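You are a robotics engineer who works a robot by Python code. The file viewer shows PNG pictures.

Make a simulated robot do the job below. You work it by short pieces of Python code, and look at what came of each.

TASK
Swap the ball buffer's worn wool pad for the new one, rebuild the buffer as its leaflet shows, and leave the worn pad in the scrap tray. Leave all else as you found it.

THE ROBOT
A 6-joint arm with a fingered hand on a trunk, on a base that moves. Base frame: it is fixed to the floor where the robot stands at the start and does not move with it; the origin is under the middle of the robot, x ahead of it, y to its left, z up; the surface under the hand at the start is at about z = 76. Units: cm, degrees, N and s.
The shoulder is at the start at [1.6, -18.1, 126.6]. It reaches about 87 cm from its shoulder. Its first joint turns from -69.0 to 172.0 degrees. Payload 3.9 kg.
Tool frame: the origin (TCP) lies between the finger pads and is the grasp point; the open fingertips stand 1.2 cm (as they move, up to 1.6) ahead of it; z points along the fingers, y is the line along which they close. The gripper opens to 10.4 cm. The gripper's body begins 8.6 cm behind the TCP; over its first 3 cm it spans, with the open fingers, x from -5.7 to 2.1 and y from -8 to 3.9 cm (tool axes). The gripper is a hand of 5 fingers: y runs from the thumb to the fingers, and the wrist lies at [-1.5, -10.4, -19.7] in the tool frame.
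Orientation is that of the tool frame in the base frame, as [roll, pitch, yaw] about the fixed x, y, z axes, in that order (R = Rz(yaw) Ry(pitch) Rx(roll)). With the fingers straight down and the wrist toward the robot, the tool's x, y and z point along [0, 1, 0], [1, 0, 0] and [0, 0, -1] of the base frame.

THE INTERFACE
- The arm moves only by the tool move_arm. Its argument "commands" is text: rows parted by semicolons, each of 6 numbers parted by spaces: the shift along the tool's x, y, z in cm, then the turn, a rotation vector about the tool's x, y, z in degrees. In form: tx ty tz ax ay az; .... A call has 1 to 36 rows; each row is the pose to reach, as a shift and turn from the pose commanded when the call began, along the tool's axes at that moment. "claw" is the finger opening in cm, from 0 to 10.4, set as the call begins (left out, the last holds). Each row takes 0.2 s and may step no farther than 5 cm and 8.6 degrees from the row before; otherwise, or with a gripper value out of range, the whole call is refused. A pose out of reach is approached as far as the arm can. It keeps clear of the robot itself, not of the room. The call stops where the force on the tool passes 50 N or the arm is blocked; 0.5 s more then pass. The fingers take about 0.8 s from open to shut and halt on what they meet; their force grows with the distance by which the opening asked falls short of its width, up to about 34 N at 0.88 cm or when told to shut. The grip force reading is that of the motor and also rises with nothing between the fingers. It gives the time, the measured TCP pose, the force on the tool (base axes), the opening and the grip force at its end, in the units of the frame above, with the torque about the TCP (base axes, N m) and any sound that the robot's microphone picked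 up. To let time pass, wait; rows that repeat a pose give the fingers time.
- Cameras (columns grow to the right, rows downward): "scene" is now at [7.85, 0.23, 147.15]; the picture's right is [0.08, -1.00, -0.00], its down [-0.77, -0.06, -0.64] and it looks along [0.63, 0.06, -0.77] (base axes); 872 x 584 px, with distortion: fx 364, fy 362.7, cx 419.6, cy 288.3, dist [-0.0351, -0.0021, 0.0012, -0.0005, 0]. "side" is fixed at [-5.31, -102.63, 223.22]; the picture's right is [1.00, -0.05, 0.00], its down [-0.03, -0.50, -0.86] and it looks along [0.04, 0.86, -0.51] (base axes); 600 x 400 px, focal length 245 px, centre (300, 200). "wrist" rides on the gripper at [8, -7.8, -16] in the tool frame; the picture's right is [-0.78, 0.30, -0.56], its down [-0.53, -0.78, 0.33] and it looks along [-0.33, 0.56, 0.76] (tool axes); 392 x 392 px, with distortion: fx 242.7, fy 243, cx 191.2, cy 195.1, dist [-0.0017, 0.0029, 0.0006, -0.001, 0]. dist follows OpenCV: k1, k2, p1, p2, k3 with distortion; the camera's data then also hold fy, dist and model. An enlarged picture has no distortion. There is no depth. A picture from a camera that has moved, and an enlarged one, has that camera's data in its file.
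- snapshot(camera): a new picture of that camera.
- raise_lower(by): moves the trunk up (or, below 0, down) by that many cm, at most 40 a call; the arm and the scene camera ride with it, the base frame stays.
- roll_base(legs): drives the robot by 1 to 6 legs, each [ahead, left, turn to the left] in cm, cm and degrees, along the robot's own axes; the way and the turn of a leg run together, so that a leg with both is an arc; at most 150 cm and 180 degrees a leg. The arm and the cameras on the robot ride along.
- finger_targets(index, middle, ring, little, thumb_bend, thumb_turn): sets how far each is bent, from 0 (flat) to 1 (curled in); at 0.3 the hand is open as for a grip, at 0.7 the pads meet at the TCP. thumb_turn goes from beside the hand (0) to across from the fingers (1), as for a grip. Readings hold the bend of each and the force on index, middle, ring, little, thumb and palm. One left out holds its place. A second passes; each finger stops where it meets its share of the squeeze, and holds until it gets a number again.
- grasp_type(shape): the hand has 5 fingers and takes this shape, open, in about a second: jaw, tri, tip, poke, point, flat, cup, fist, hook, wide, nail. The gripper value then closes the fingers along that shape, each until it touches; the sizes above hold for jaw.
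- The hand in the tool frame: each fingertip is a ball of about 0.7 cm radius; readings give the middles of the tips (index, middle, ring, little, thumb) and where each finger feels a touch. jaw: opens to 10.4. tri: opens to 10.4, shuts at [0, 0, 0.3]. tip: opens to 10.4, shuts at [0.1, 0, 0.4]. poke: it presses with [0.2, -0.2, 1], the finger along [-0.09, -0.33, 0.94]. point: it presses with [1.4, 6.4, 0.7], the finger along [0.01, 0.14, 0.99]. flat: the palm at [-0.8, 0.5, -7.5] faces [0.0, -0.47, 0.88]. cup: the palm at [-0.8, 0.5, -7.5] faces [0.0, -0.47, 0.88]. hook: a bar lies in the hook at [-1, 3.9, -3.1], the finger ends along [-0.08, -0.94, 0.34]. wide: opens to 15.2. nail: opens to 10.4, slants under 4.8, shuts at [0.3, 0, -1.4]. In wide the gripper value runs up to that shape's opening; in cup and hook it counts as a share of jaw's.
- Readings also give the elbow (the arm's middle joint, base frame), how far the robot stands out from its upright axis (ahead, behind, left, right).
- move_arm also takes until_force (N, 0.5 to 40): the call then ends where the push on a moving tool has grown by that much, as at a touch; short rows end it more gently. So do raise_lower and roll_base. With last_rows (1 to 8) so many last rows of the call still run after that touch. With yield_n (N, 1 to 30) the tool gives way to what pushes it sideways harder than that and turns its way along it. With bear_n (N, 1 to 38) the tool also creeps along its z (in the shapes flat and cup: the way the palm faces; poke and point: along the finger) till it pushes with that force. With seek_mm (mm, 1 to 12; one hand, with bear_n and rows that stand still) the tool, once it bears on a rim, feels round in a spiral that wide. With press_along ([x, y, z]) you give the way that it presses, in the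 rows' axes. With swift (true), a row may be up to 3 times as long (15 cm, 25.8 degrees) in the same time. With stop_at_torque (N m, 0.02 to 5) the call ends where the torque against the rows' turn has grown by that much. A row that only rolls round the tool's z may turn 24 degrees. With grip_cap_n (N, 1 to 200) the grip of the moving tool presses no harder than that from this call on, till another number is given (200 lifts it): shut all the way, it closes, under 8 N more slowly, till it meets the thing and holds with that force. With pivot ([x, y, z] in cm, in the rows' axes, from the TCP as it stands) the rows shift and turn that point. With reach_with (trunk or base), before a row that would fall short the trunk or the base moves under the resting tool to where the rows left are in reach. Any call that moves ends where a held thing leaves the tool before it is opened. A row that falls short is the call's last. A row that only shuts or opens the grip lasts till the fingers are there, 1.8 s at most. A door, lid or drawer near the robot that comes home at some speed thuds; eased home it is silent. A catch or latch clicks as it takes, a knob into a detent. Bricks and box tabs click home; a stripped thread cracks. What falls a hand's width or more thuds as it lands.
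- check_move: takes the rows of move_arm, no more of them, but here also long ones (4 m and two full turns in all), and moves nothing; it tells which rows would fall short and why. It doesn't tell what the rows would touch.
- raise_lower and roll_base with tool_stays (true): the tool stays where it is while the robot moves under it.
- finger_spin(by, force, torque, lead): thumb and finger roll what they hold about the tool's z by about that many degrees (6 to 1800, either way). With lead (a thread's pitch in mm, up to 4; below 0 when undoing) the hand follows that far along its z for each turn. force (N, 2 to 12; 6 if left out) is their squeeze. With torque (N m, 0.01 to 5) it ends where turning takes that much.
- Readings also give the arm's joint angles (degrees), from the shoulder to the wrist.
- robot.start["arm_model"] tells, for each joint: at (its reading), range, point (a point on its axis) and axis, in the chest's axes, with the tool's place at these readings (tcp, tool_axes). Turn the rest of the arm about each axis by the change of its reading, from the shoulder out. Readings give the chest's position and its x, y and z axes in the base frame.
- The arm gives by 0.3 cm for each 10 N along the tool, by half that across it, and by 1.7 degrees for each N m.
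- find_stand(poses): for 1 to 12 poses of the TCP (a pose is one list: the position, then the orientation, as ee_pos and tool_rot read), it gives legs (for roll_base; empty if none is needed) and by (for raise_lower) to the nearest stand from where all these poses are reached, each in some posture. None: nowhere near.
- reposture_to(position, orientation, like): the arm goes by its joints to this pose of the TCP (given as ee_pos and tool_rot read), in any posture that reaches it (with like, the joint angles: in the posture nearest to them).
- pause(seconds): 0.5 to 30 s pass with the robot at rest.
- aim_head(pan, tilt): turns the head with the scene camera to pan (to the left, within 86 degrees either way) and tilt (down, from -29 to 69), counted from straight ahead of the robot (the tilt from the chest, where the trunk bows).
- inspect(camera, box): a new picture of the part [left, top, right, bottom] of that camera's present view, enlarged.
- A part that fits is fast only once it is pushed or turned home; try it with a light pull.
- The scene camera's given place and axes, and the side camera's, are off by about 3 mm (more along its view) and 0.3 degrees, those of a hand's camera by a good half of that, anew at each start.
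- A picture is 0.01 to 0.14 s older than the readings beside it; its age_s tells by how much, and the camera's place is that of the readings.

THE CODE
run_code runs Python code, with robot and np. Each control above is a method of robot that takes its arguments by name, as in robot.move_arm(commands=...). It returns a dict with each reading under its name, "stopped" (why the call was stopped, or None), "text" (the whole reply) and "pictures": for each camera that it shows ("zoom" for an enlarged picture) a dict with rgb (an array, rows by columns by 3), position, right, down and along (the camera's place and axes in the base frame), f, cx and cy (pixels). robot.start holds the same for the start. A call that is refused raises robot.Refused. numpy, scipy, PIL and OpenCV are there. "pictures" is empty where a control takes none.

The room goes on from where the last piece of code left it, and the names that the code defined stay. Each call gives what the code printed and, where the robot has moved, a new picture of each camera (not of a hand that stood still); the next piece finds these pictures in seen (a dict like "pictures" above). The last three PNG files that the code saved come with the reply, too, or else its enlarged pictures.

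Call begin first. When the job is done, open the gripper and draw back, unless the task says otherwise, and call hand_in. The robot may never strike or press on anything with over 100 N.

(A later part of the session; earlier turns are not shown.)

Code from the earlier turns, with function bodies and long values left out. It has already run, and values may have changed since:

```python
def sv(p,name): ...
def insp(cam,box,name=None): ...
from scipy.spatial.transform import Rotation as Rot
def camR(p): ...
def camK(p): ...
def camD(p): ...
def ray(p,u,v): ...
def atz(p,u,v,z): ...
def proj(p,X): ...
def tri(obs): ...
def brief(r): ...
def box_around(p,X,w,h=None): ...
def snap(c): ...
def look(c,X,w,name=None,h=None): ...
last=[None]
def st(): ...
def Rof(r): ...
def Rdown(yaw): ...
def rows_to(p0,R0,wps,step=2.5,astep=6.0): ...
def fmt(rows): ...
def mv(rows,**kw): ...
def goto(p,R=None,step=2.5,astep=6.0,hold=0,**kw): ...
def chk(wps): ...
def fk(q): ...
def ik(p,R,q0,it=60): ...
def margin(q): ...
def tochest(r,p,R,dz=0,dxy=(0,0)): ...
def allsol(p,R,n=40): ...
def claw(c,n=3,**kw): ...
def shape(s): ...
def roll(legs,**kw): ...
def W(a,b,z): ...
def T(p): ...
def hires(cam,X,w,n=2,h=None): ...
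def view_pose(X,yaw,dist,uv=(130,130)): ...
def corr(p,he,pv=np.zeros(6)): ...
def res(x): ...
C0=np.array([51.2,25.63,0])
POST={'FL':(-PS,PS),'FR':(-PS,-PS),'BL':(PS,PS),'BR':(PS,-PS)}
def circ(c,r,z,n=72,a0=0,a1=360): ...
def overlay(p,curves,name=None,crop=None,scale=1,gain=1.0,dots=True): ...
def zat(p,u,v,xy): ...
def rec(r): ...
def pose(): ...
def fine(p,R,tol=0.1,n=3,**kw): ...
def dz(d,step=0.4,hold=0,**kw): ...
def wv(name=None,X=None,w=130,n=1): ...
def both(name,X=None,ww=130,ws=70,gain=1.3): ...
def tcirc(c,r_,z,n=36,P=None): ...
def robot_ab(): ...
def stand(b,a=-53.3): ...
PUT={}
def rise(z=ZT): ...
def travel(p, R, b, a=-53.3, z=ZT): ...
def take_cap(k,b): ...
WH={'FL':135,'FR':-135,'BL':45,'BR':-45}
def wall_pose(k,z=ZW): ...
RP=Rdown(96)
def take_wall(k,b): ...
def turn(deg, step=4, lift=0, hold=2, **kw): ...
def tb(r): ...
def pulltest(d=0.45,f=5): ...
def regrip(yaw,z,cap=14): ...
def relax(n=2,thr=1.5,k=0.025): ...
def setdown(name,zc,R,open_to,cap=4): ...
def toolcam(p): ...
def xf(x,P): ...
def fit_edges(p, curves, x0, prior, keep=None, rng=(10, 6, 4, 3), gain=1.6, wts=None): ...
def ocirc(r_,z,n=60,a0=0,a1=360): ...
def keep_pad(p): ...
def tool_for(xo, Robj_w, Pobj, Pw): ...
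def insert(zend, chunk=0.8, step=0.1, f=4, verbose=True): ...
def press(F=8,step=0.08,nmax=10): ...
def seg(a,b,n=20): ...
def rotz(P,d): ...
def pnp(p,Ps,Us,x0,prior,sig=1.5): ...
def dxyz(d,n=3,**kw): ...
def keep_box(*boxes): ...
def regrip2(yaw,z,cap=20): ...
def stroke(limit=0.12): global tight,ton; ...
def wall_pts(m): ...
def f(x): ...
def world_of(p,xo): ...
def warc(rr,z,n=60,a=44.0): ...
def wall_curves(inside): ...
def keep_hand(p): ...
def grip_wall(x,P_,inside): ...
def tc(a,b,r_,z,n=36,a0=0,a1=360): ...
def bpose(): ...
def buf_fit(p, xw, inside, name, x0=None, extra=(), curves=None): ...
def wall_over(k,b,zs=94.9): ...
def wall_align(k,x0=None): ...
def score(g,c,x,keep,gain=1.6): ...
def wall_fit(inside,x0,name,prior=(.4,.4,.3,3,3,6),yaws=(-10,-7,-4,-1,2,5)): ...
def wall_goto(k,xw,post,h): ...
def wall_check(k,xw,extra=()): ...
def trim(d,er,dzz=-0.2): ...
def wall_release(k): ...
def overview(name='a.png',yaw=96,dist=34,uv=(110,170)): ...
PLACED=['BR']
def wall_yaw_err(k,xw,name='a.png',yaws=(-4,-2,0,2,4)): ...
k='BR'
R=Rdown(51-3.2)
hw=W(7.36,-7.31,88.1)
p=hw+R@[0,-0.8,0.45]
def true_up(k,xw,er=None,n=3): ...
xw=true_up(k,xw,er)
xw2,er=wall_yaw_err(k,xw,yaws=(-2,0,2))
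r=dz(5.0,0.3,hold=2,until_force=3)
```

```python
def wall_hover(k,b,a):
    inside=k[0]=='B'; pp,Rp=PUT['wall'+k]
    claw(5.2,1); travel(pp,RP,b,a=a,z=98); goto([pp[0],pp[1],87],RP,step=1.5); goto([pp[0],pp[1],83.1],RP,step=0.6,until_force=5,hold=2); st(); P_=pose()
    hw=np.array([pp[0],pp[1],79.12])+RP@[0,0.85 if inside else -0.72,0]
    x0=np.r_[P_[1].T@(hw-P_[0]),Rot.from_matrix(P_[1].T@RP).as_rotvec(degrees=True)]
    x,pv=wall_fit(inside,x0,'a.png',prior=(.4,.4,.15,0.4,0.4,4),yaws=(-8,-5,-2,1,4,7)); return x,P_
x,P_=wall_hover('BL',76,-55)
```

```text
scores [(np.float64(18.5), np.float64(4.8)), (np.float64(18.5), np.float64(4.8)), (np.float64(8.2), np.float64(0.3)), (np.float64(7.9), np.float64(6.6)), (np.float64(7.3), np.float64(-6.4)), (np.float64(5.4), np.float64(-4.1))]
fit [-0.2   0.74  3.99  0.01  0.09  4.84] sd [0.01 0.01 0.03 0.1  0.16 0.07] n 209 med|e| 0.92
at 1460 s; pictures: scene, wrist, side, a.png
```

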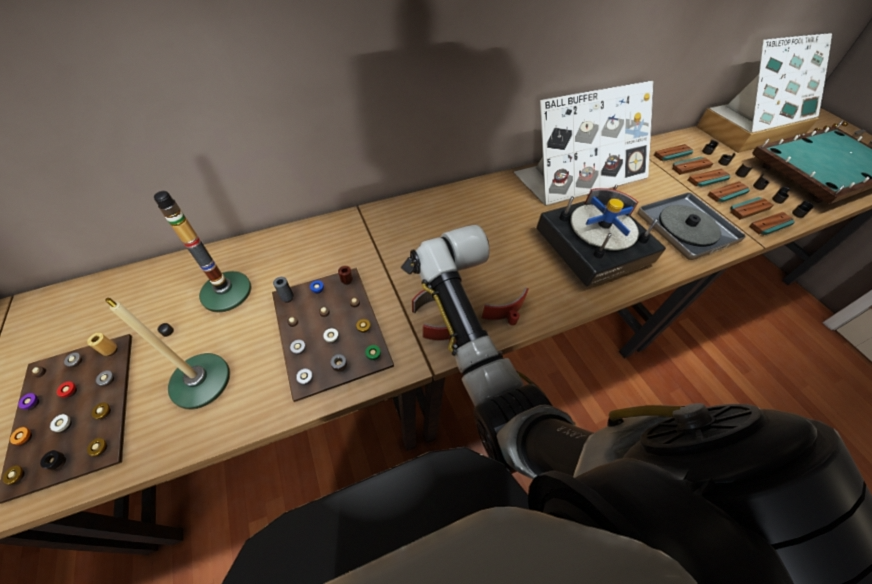

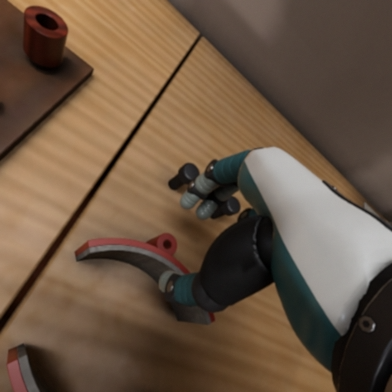

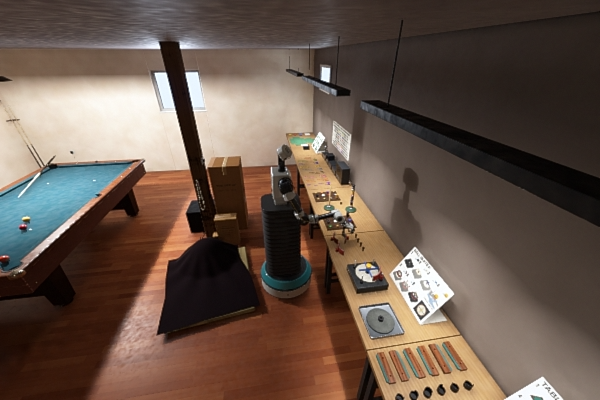

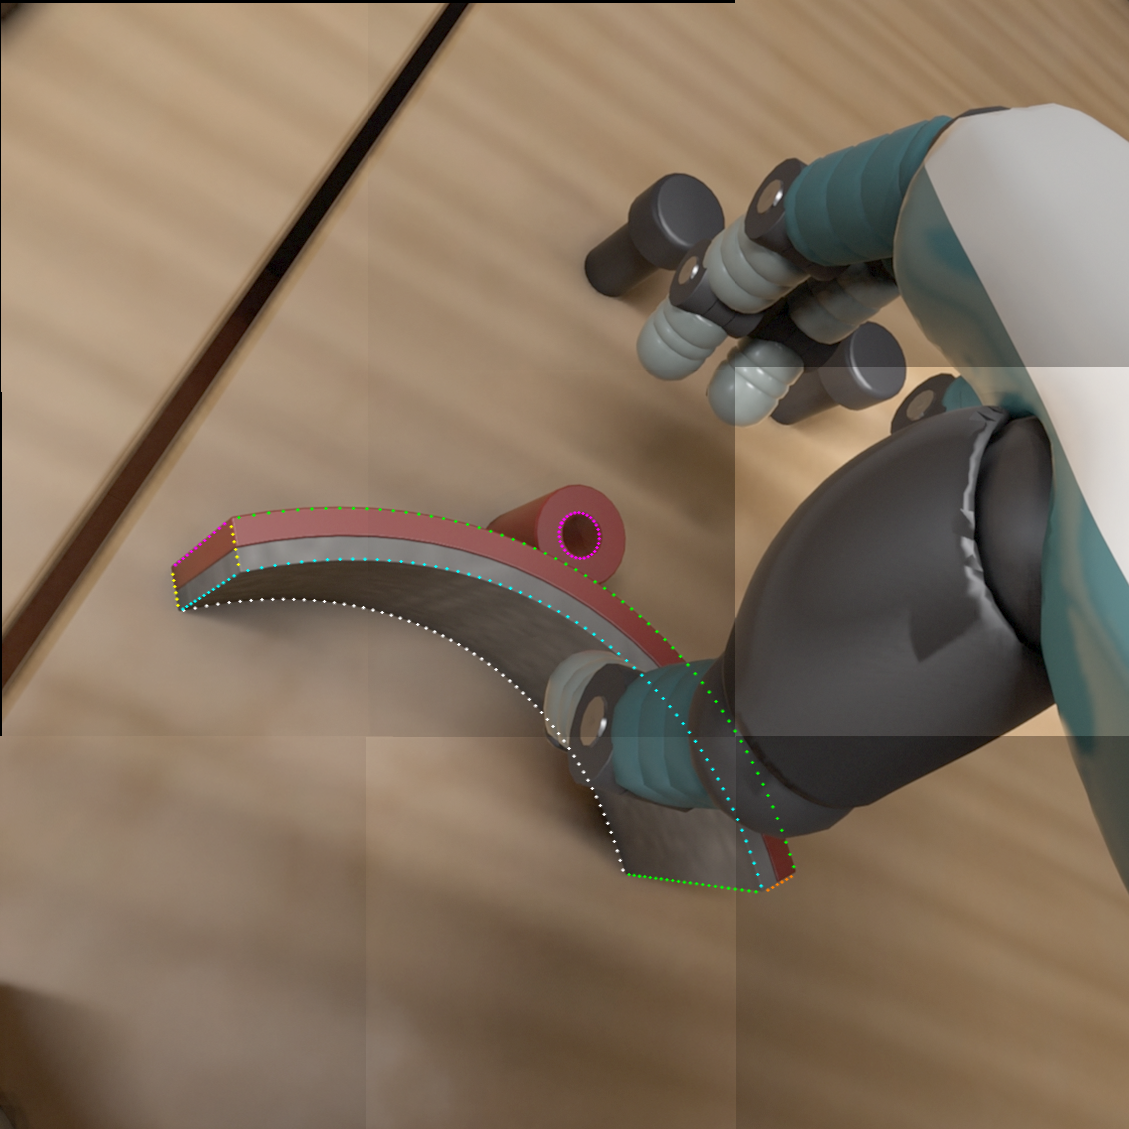

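```python
def placed_hulls():
    H=[]
    for k in PLACED:
        for a0 in np.arange(-45,45,9):
            t=np.radians(WH[k]+np.array([a0,a0+9]));H.append(np.array([[rr*np.cos(q),rr*np.sin(q),z-88] for q in t for rr in (7.8,8.8) for z in (85.1,90.3)]))
        H.append(np.vstack([tc(*POST[k],1.2,83.8,12),tc(*POST[k],1.2,88.2,12)]))
    return H
def wall_approach(k,b):
    inside=k[0]=='B'; wall_over(k,b,95.1)
    xw,pv=wall_fit(inside,np.array([0,0.88 if inside else -0.72,-0.4,0,0,0]),'a.png',yaws=(-8,-5,-2,1,4,7)); pf=hires('wrist',np.array(last[0]['ee_pos'])-[0,0,3],390,3)
    xb,P_=buf_fit(pf,xw,inside,'b.png',extra=placed_hulls()); post=xf(xb,[POST[k][0],POST[k][1],2.65])[0]
    assert np.abs(xw[3:5]).max()<5 and np.abs(xb[:2]-C0[:2]).max()<0.45
    wall_goto(k,xw,post,0.5)
    return wall_check(k,xw,placed_hulls())
grip_wall(x,P_,True)
xw,post,d,er=wall_approach('BL',32)
```

```text
grip 2.5 [4.5, 8.1, 0.0, 0.0, 12.3, 0.0] [0.12, -0.12, 0.08] [[0.95, 1.65, 0.45], [-0.89, 1.79, 0.41], [-2.53, -0.58, -6.42], [-3.68, -0.74, -6.93], [0.05, -2.41, 0.36]]
[47.33, 74.78, 82.69] [179.8, -0.2, 91.2] F [0.11, -0.08, -0.61] T [0.02, 0.0, 0.03] gap 2.35 [8.0, 12.5, 0.0, 0.0, 18.5, 0.1] []
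scores [(np.float64(15.1), np.float64(1.1)), (np.float64(9.8), np.float64(2.6)), (np.float64(8.6), np.float64(-0.1)), (np.float64(8.2), np.float64(-6.6)), (np.float64(7.2), np.float64(-3.6)), (np.float64(7.0), np.float64(7.4))]
fit [-0.03  0.7  -0.46 -0.33 -0.44  1.07] sd [0.01 0.01 0.02 0.11 0.18 0.06] n 175 med|e| 0.64
fit [51.16 25.72 87.99  0.    0.    6.  ] sd [0.02 0.01 0.06 0.05 0.05 0.05] n 61 med|e| 0.03
buffer corr [-0.04  0.09 -0.01  0.    0.    0.  ]
scores [(np.float64(15.4), np.float64(2.3)), (np.float64(15.3), np.float64(2.3)), (np.float64(8.1), np.float64(-1.2))]
fit [-0.02  0.71 -0.45 -0.38 -0.42  2.35] sd [0.01 0.01 0.02 0.1  0.17 0.06] n 180 med|e| 0.57
fit [51.23 25.86 88.   -0.   -0.    6.  ] sd [0.02 0.01 0.05 0.05 0.05 0.05] n 71 med|e| 0.01
buffer corr [ 0.03  0.23  0.   -0.   -0.    0.  ]
post [57.71 33.86 90.65] hole bottom [57.76 33.84 91.25] d [-0.06  0.02 -0.6 ] rot err (world) [-0.4   0.06  1.39]
at 1486 s; pictures: scene, wrist, side, a.png, b.png
```

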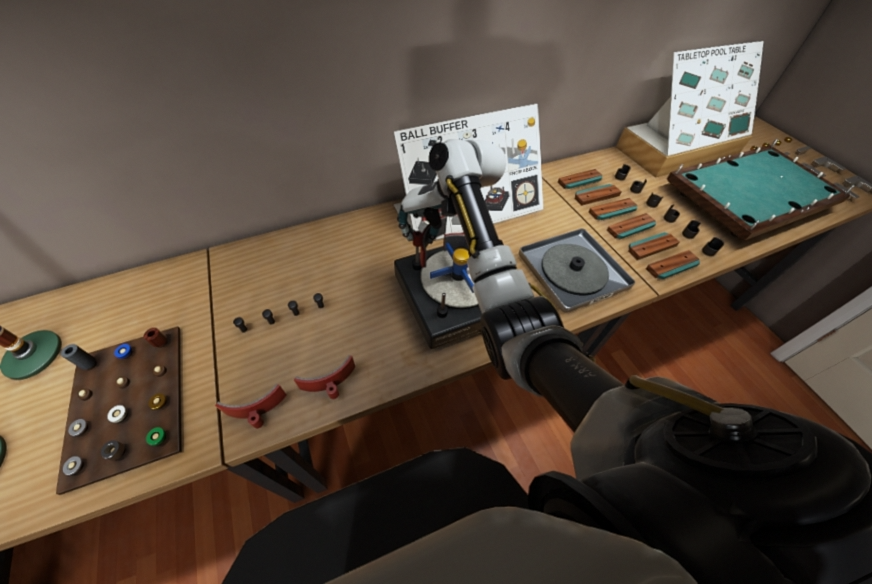

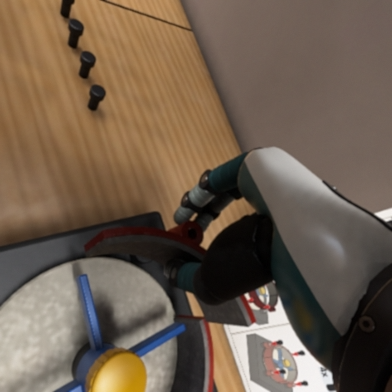

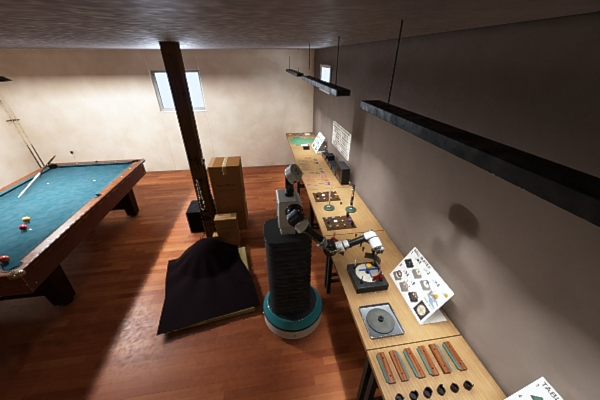

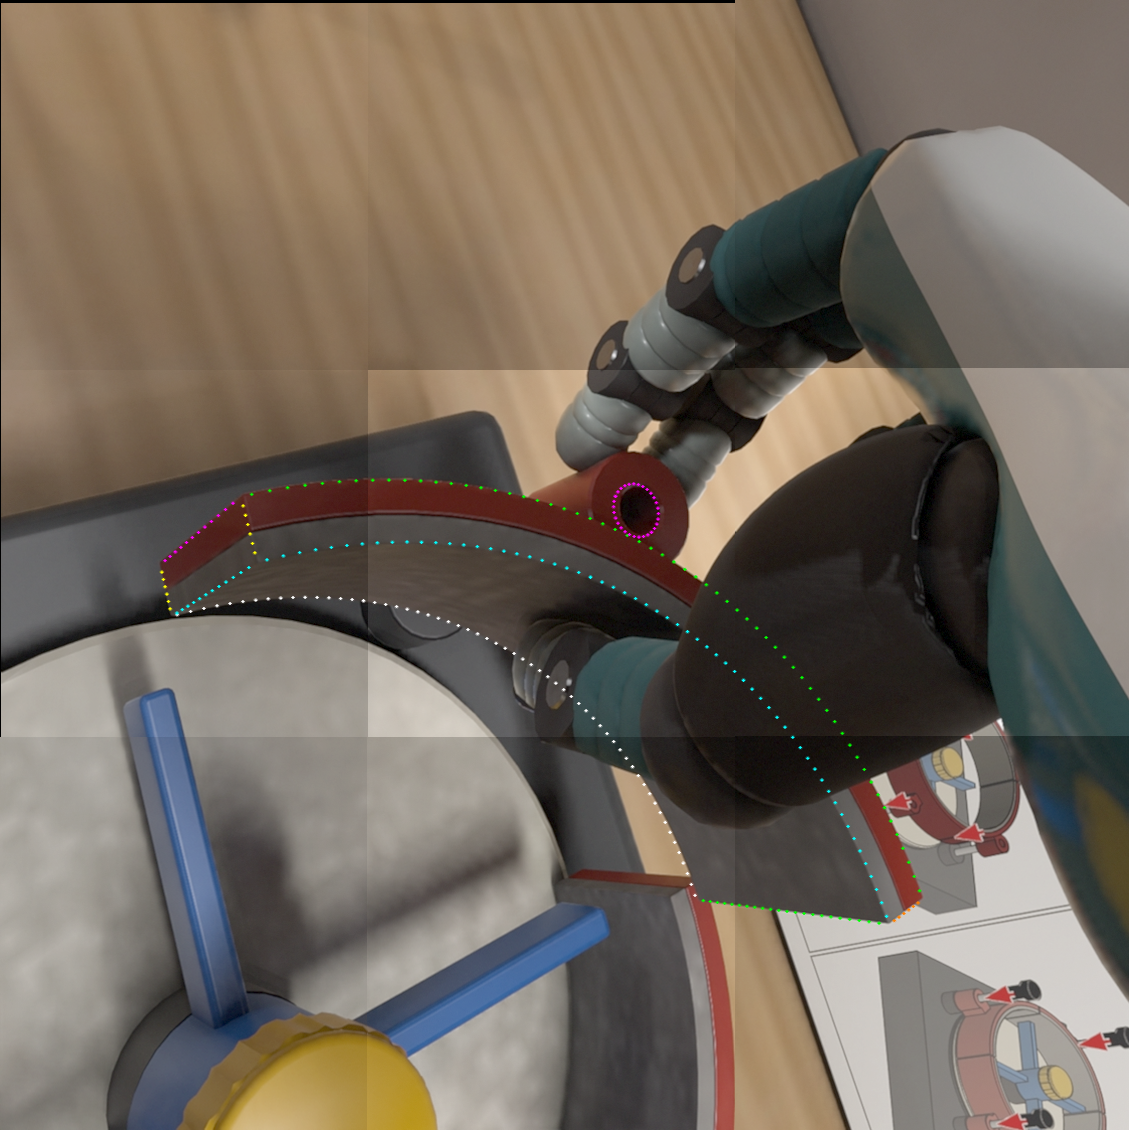

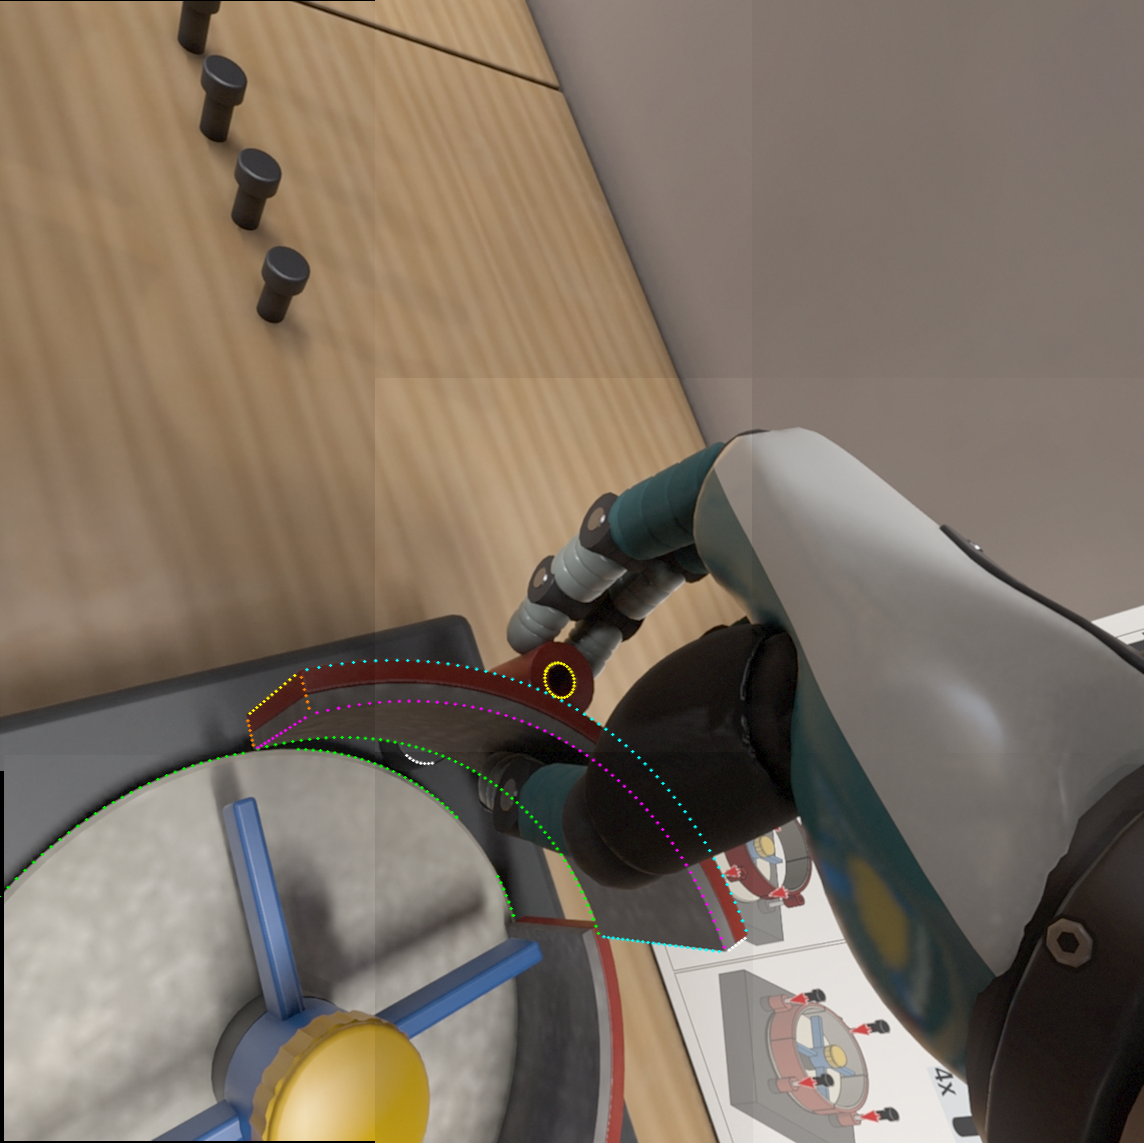

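```python
st()
print(xw,post,d,er)
```

```text
[-0.02  0.71 -0.45 -0.38 -0.42  2.35] [57.71 33.86 90.65] [-0.06  0.02 -0.6 ] [-0.4   0.06  1.39]
at 1487 s; pictures: scene, wrist, side
```

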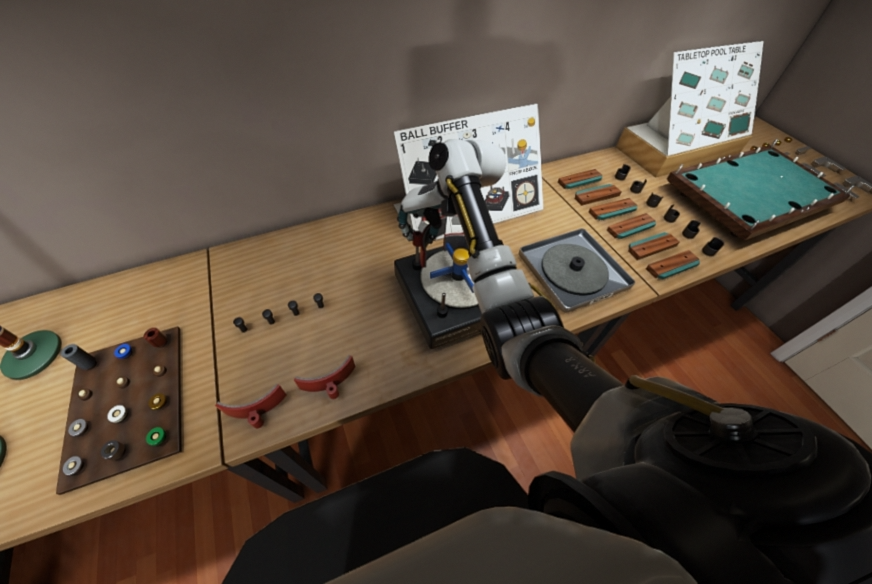

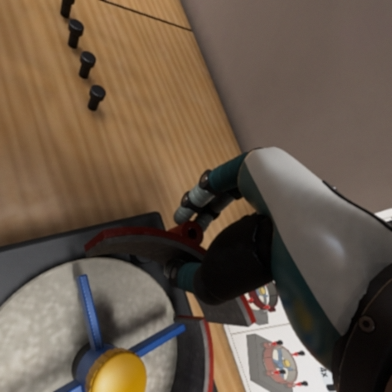

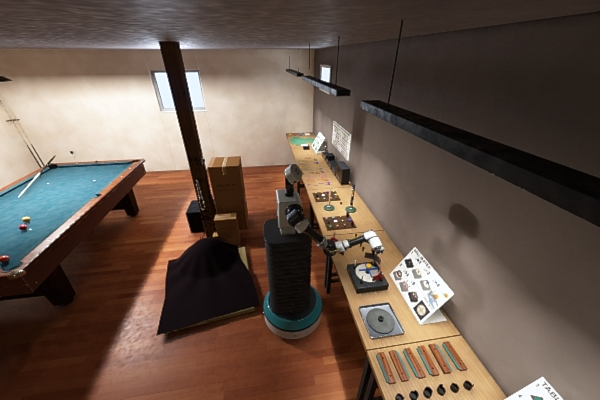

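```python
print(pose(), {k:v for k,v in last[0].items() if k not in('pictures','text')})
```

```text
(array([57.31, 33.29, 93.68]), array([[-0.79,  0.62, -0.01],
       [ 0.62,  0.79,  0.01],
       [ 0.01, -0.  , -1.  ]])) {'stopped': None, 't': 1486.9, 'ee_pos': [57.29, 33.26, 93.68], 'tool_rot': [-180.0, -0.7, 142.0], 'ft_force': [0.1, 0.3, -0.4], 'mean force': [0.03, 0.27, -0.45], 'ft_torque': [-0.03, -0.02, 0.02], 'finger_gap': 2.4, 'finger_force': 12.7, 'shape': 'tri', 'bend': [0.63, 0.62, 1.0, 1.0, 0.58, 1.0], 'finger forces': [5.3, 9.7, 0.1, 0.0, 13.0, 0.0], 'fingertips': [[0.9, 1.69, 0.42], [-0.88, 1.81, 0.39], [-2.53, -0.39, -6.54], [-3.68, -0.58, -6.96], [0.01, -2.42, 0.33]], 'touch': [[0.65, 1.26, 0.41], [-0.7, 1.42, 0.36], None, None, [0.03, -1.95, 0.27]], 'joint angles': [40.5, 12.8, 0.0, 73.2, 38.4, -88.3, -44.6], 'elbow': [21.59, 29.25, 107.15], 'trunk travel left (down, up)': [-40.0, 5.8], 'robot x, y, heading': [-5.39, 52.43, 5.7], 'stands out': [66.2, 31.0, 29.6, 38.6], 'chest position': [-7.46, 51.64, 129.66], 'chest axes': [[0.9948, 0.1009, -0.0115], [-0.1009, 0.9949, 0.0026], [0.0117, -0.0014, 0.9999]], 'head pan, tilt': [-21.9, 52.0]}
at 1487 s; pictures: none, as the robot has not moved
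```

```python
trim(d*0.8, er*[0,0,1]); r=insert(89.8,f=4); wv('a.png',np.array(last[0]['ee_pos'])-[0,0,2],300,3)
```

```text
[57.05, 33.22, 92.57] [-179.9, -0.6, 143.2] F [1.15, 0.73, -0.03] T [0.06, -0.05, -0.01] gap 2.4 [5.4, 11.0, 0.0, 0.0, 12.4, 0.0] []
[57.16, 33.38, 91.88] [-179.8, -0.6, 143.2] F [0.59, -0.61, -0.42] T [-0.01, -0.04, 0.01] gap 2.41 [5.8, 10.4, 0.0, 0.1, 13.4, 0.0] []
[57.17, 33.26, 91.07] [-179.8, -0.6, 143.2] F [2.17, -0.01, 0.3] T [0.02, -0.07, 0.0] gap 2.41 [7.2, 13.6, 0.0, 0.0, 16.0, 0.0] []
[57.16, 33.15, 90.27] [-179.8, -0.6, 143.2] F [0.29, -0.36, -0.3] T [0.01, 0.0, 0.02] gap 2.45 [5.9, 10.5, 0.0, 0.1, 13.2, 0.1] []
[57.09, 33.37, 89.84] [-179.8, -0.7, 143.2] F [1.87, -0.66, -0.25] T [-0.01, -0.06, -0.02] gap 2.48 [5.8, 11.1, 0.1, 0.0, 13.5, 0.0] []
at 1502 s; pictures: scene, wrist, side, a.png
```

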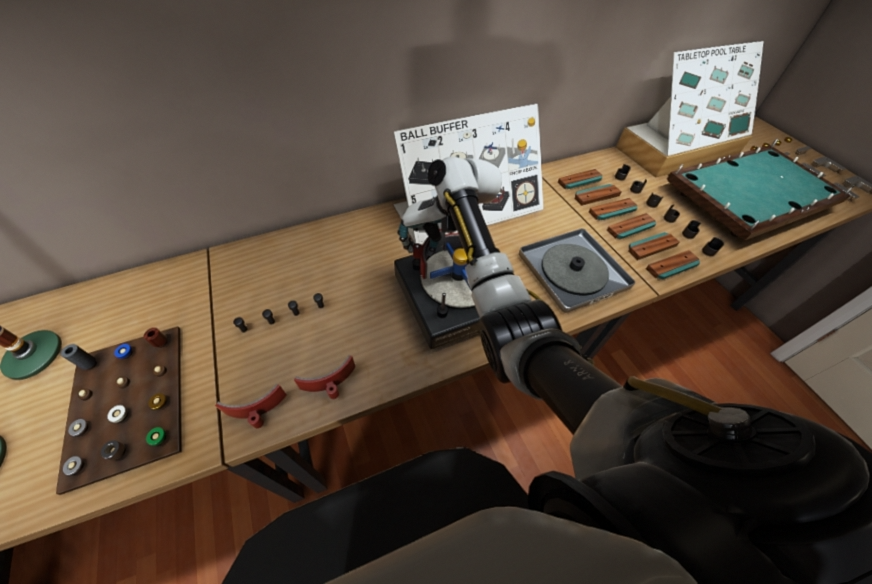

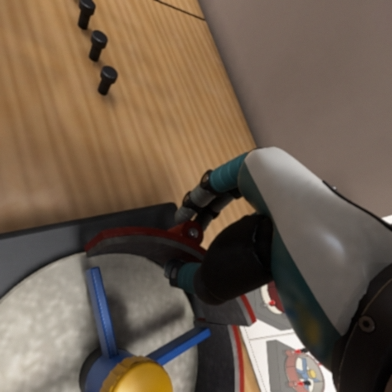

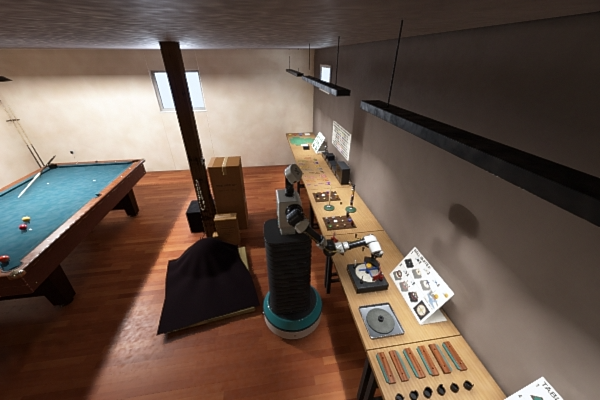

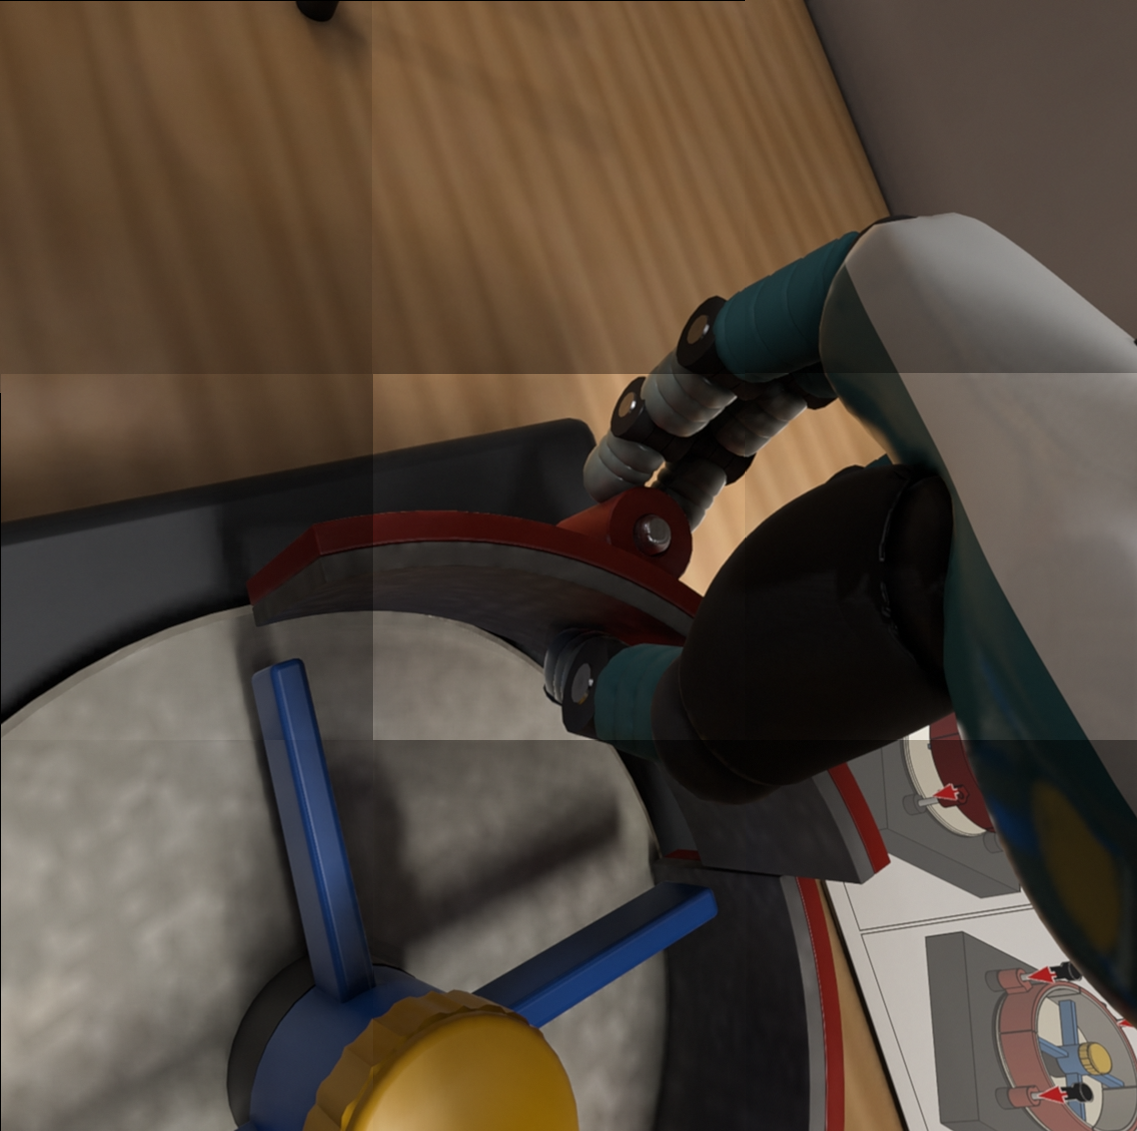

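```python
r=insert(87.0,f=4); relax(2,thr=1.2); tb(st()); xw,er=wall_yaw_err('BL',xw); print(xw)
```

```text
[57.27, 33.32, 88.92] [-179.8, -0.7, 143.2] F [-0.67, 2.44, 0.18] T [0.03, 0.01, 0.01] gap 2.42 [9.0, 13.7, 0.1, 0.0, 17.3, 0.0] []
[57.28, 33.34, 88.06] [-179.8, -0.7, 143.2] F [0.2, -0.52, -1.0] T [0.03, -0.03, -0.01] gap 2.44 [5.6, 10.3, 0.0, 0.0, 13.3, 0.0] []
[57.25, 33.36, 87.3] [-179.8, -0.6, 143.2] F [2.01, -0.01, 1.51] T [0.0, -0.01, 0.01] gap 2.37 [7.0, 13.5, 0.0, 0.0, 16.8, 0.0] []
[57.29, 33.26, 87.36] [-179.7, -0.6, 143.2] F [-1.78, -0.4, 5.86] T [-0.05, 0.01, 0.0] gap 2.37 [6.7, 12.0, 0.1, 0.0, 18.3, 0.0] []
[57.28, 33.27, 87.32] [-179.7, -0.5, 143.2] F [-0.68, -1.09, 10.2] T [-0.04, 0.05, -0.03] gap 2.36 [6.7, 12.9, 0.1, 0.0, 19.2, 0.1] []
STOP stopped in row 5: the force on the tool changed by as much as was asked; the commanded pose now lies on the row's line, as far along as the tool got
[57.21, 33.24, 87.3] [-179.7, -0.5, 143.2] F [-1.7, -0.6, 3.7] T [-0.03, 0.04, -0.02] gap 2.36 [7.4, 12.5, 0.1, 0.1, 18.5, 0.0] []
[57.17, 33.25, 87.31] [-179.8, -0.5, 143.2] F [0.5, 0.31, 4.53] T [-0.01, -0.03, -0.02] gap 2.36 [9.0, 14.7, 0.0, 0.0, 18.8, 0.1] []
scores [(np.float64(16.1), np.float64(1.4)), (np.float64(16.1), np.float64(1.4)), (np.float64(9.6), np.float64(5.0)), (np.float64(9.6), np.float64(4.2)), (np.float64(9.1), np.float64(-2.1))]
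fit [-0.    0.69 -0.53 -0.3  -0.1   1.36] sd [0.01 0.01 0.02 0.1  0.15 0.06] n 179 med|e| 0.89
needs [-0.27 -0.13 -1.04] sleeve top [ 7.22  7.42 87.85]
[-0.    0.69 -0.53 -0.3  -0.1   1.36]
at 1520 s; pictures: scene, wrist, side, a.png
```

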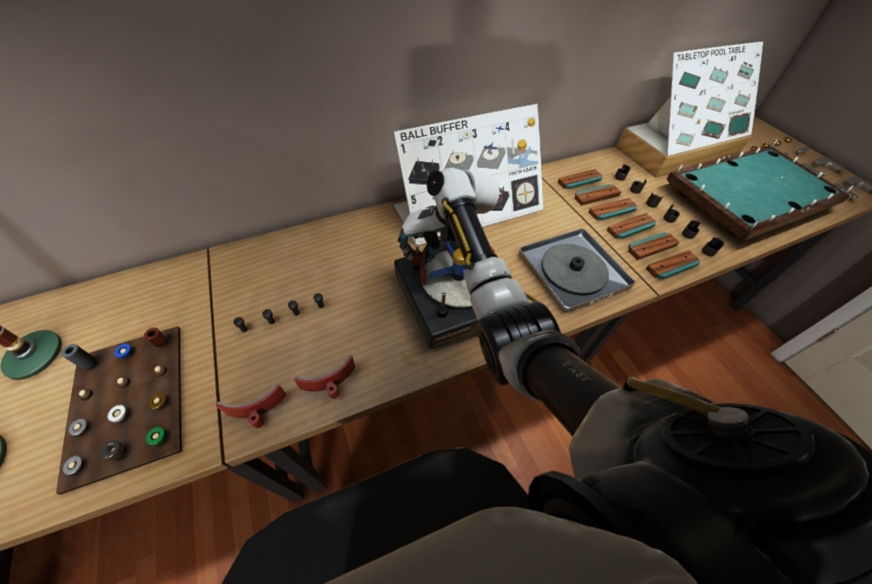

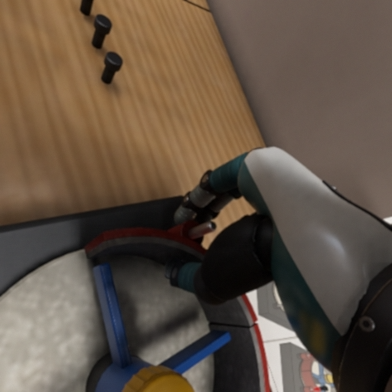

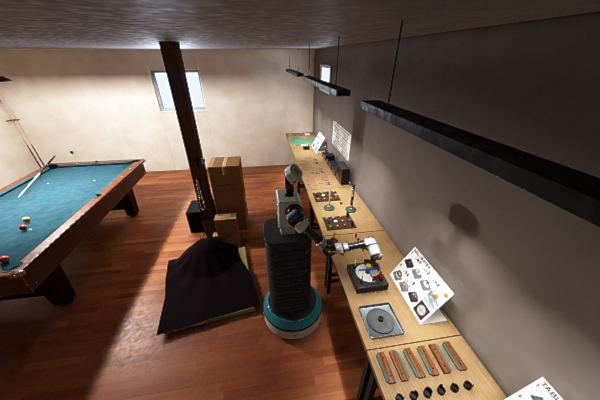

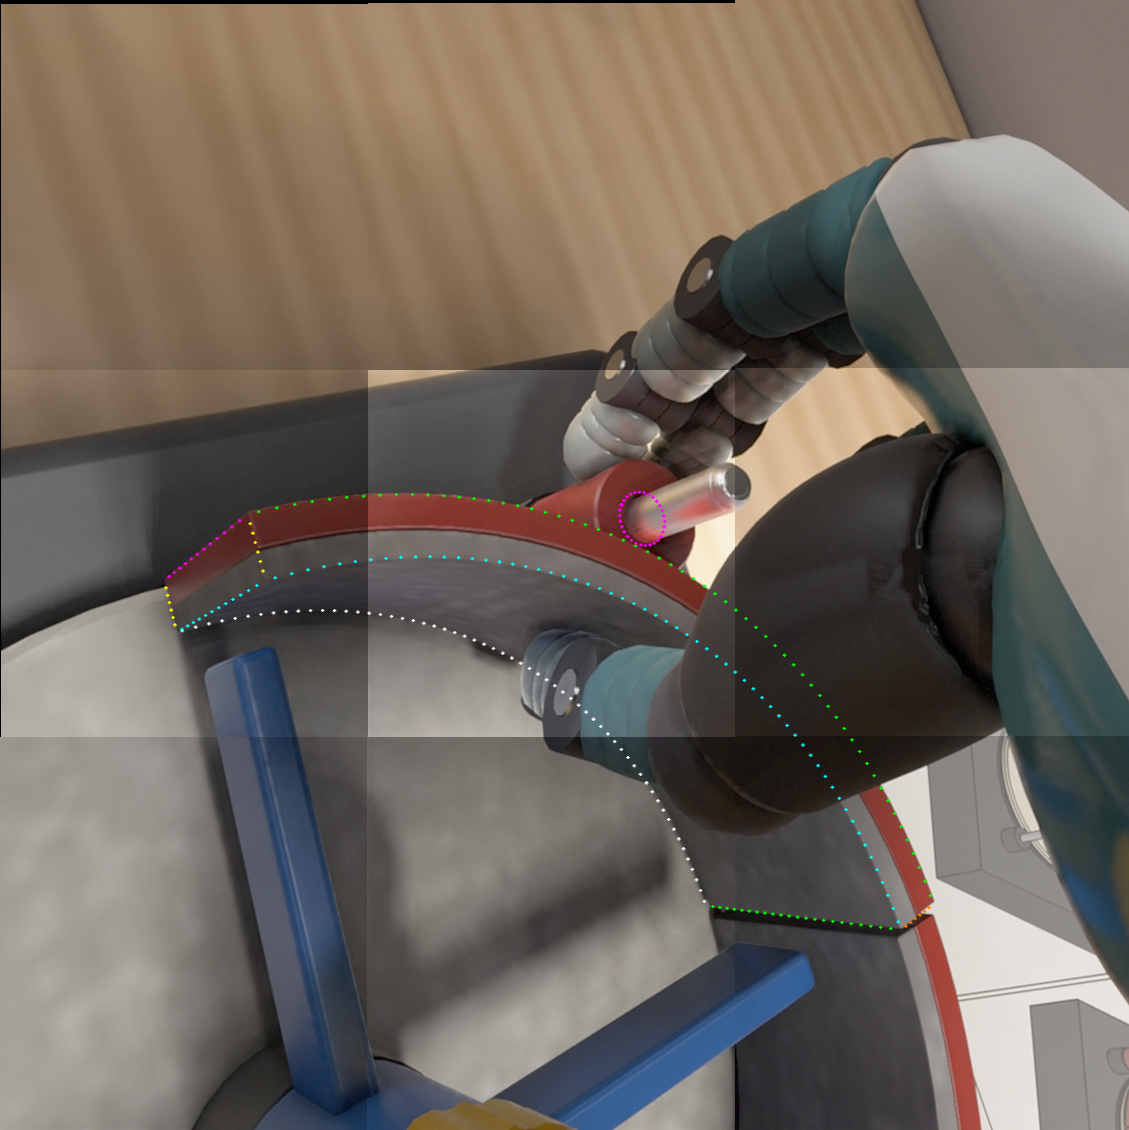

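```python
dz(0.15,0.08,hold=1,grip_cap_n=10); xw=true_up('BL',xw,er); tb(st())
claw(5.2,5,grip_cap_n=4); r=dz(5,0.3,hold=2,until_force=3); assert not r['stopped']; PLACED.append('BL'); v,xb=overview(); print(xb-bpose())
```

```text
scores [(np.float64(15.5), np.float64(2.4)), (np.float64(15.4), np.float64(2.4)), (np.float64(9.1), np.float64(-0.9))]
fit [-0.02  0.7  -0.53 -0.18 -0.29  2.38] sd [0.01 0.01 0.02 0.1  0.14 0.06] n 183 med|e| 0.89
needs [-0.18 -0.1   1.15] sleeve top [ 7.33  7.46 87.92]
scores [(np.float64(16.1), np.float64(2.4)), (np.float64(16.1), np.float64(2.4)), (np.float64(10.8), np.float64(1.7))]
fit [-0.02  0.69 -0.52 -0.22 -0.16  2.41] sd [0.01 0.01 0.02 0.1  0.14 0.06] n 185 med|e| 0.91
needs [-0.43 -0.33  0.  ] sleeve top [ 7.28  7.49 87.87]
[57.23, 33.31, 87.37] [-179.8, -0.6, 143.2] F [-0.05, 0.01, -0.27] T [0.01, 0.01, 0.0] gap 2.62 [2.9, 6.7, 0.1, 0.1, 8.2, 0.0] []
fit [51.19 25.6  88.12 -0.11 -0.32  5.73] sd [0.01 0.01 0.02 0.11 0.11 0.05] n 343 med|e| 0.45
[-0.01 -0.03  0.12 -0.11 -0.32 -0.27]
at 1534 s; pictures: scene, wrist, side, a.png
```

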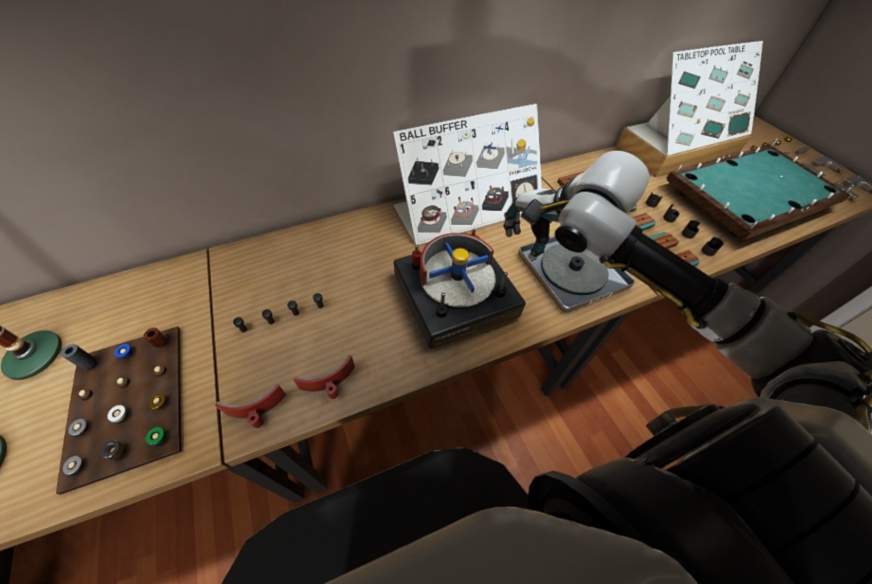

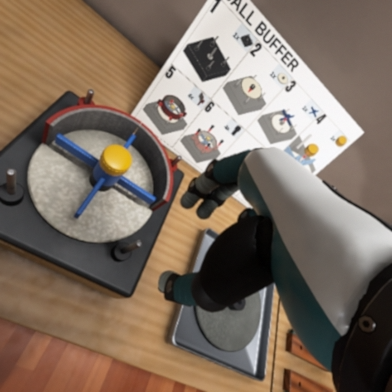

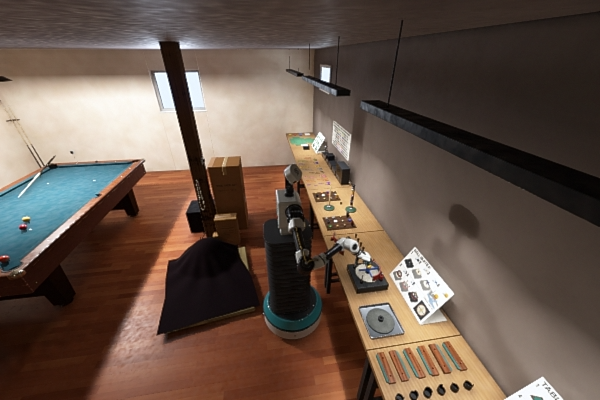

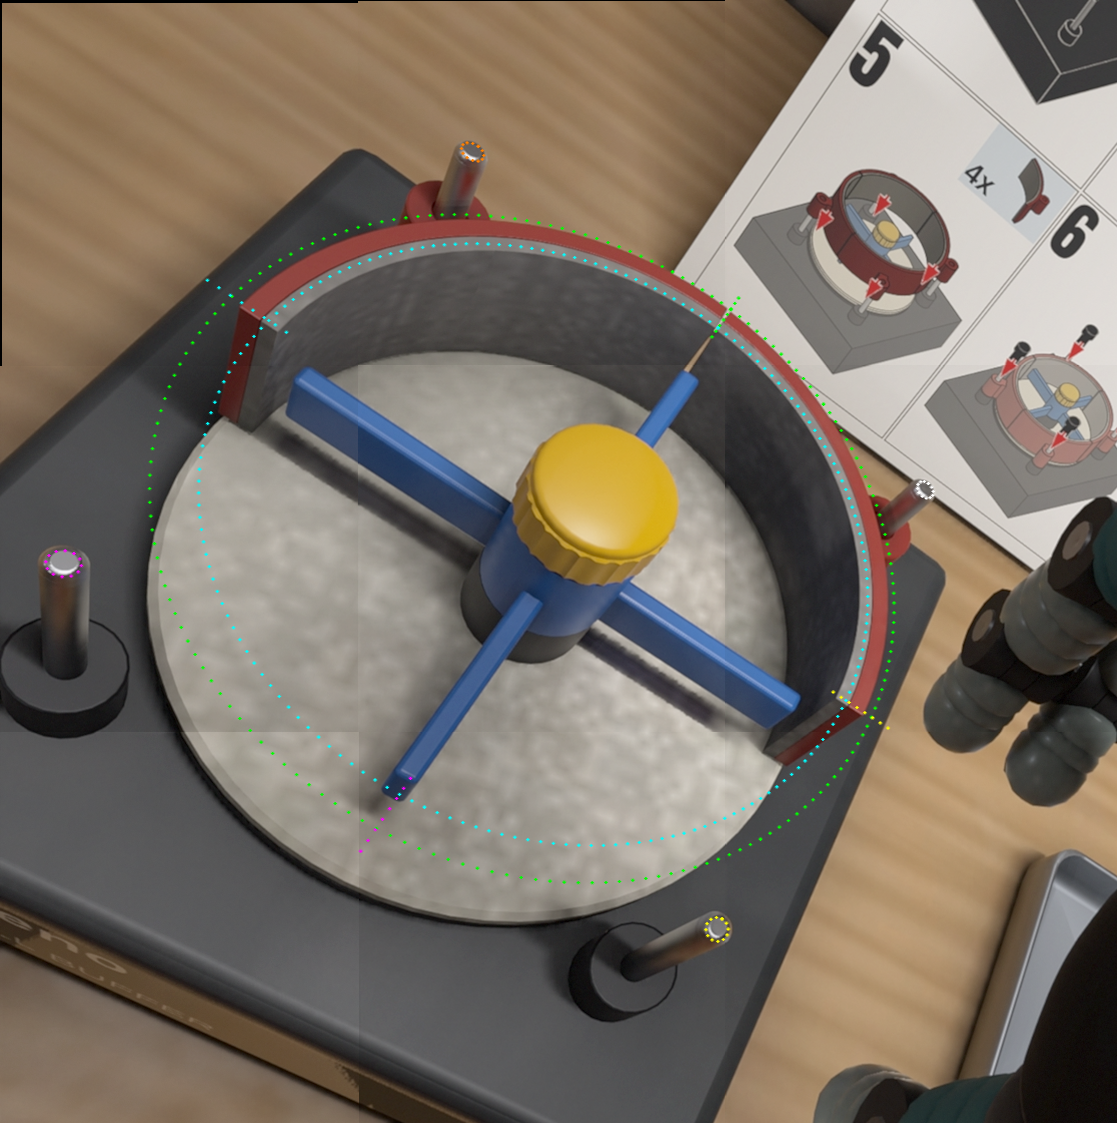

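```python
x,P_=wall_hover('FR',61,-57); print(x,P_[0])
```

```text
scores [(np.float64(18.3), np.float64(-4.2)), (np.float64(18.3), np.float64(-4.2)), (np.float64(18.0), np.float64(-4.5)), (np.float64(11.6), np.float64(-4.2)), (np.float64(8.6), np.float64(2.9)), (np.float64(8.5), np.float64(3.5))]
fit [ 0.04 -0.75  3.98 -0.67  0.32 -4.27] sd [0.01 0.02 0.04 0.18 0.21 0.16] n 163 med|e| 0.49
[ 0.04 -0.75  3.98 -0.67  0.32 -4.27] [35.13 58.51 83.18]
at 1544 s; pictures: scene, wrist, side, a.png
```

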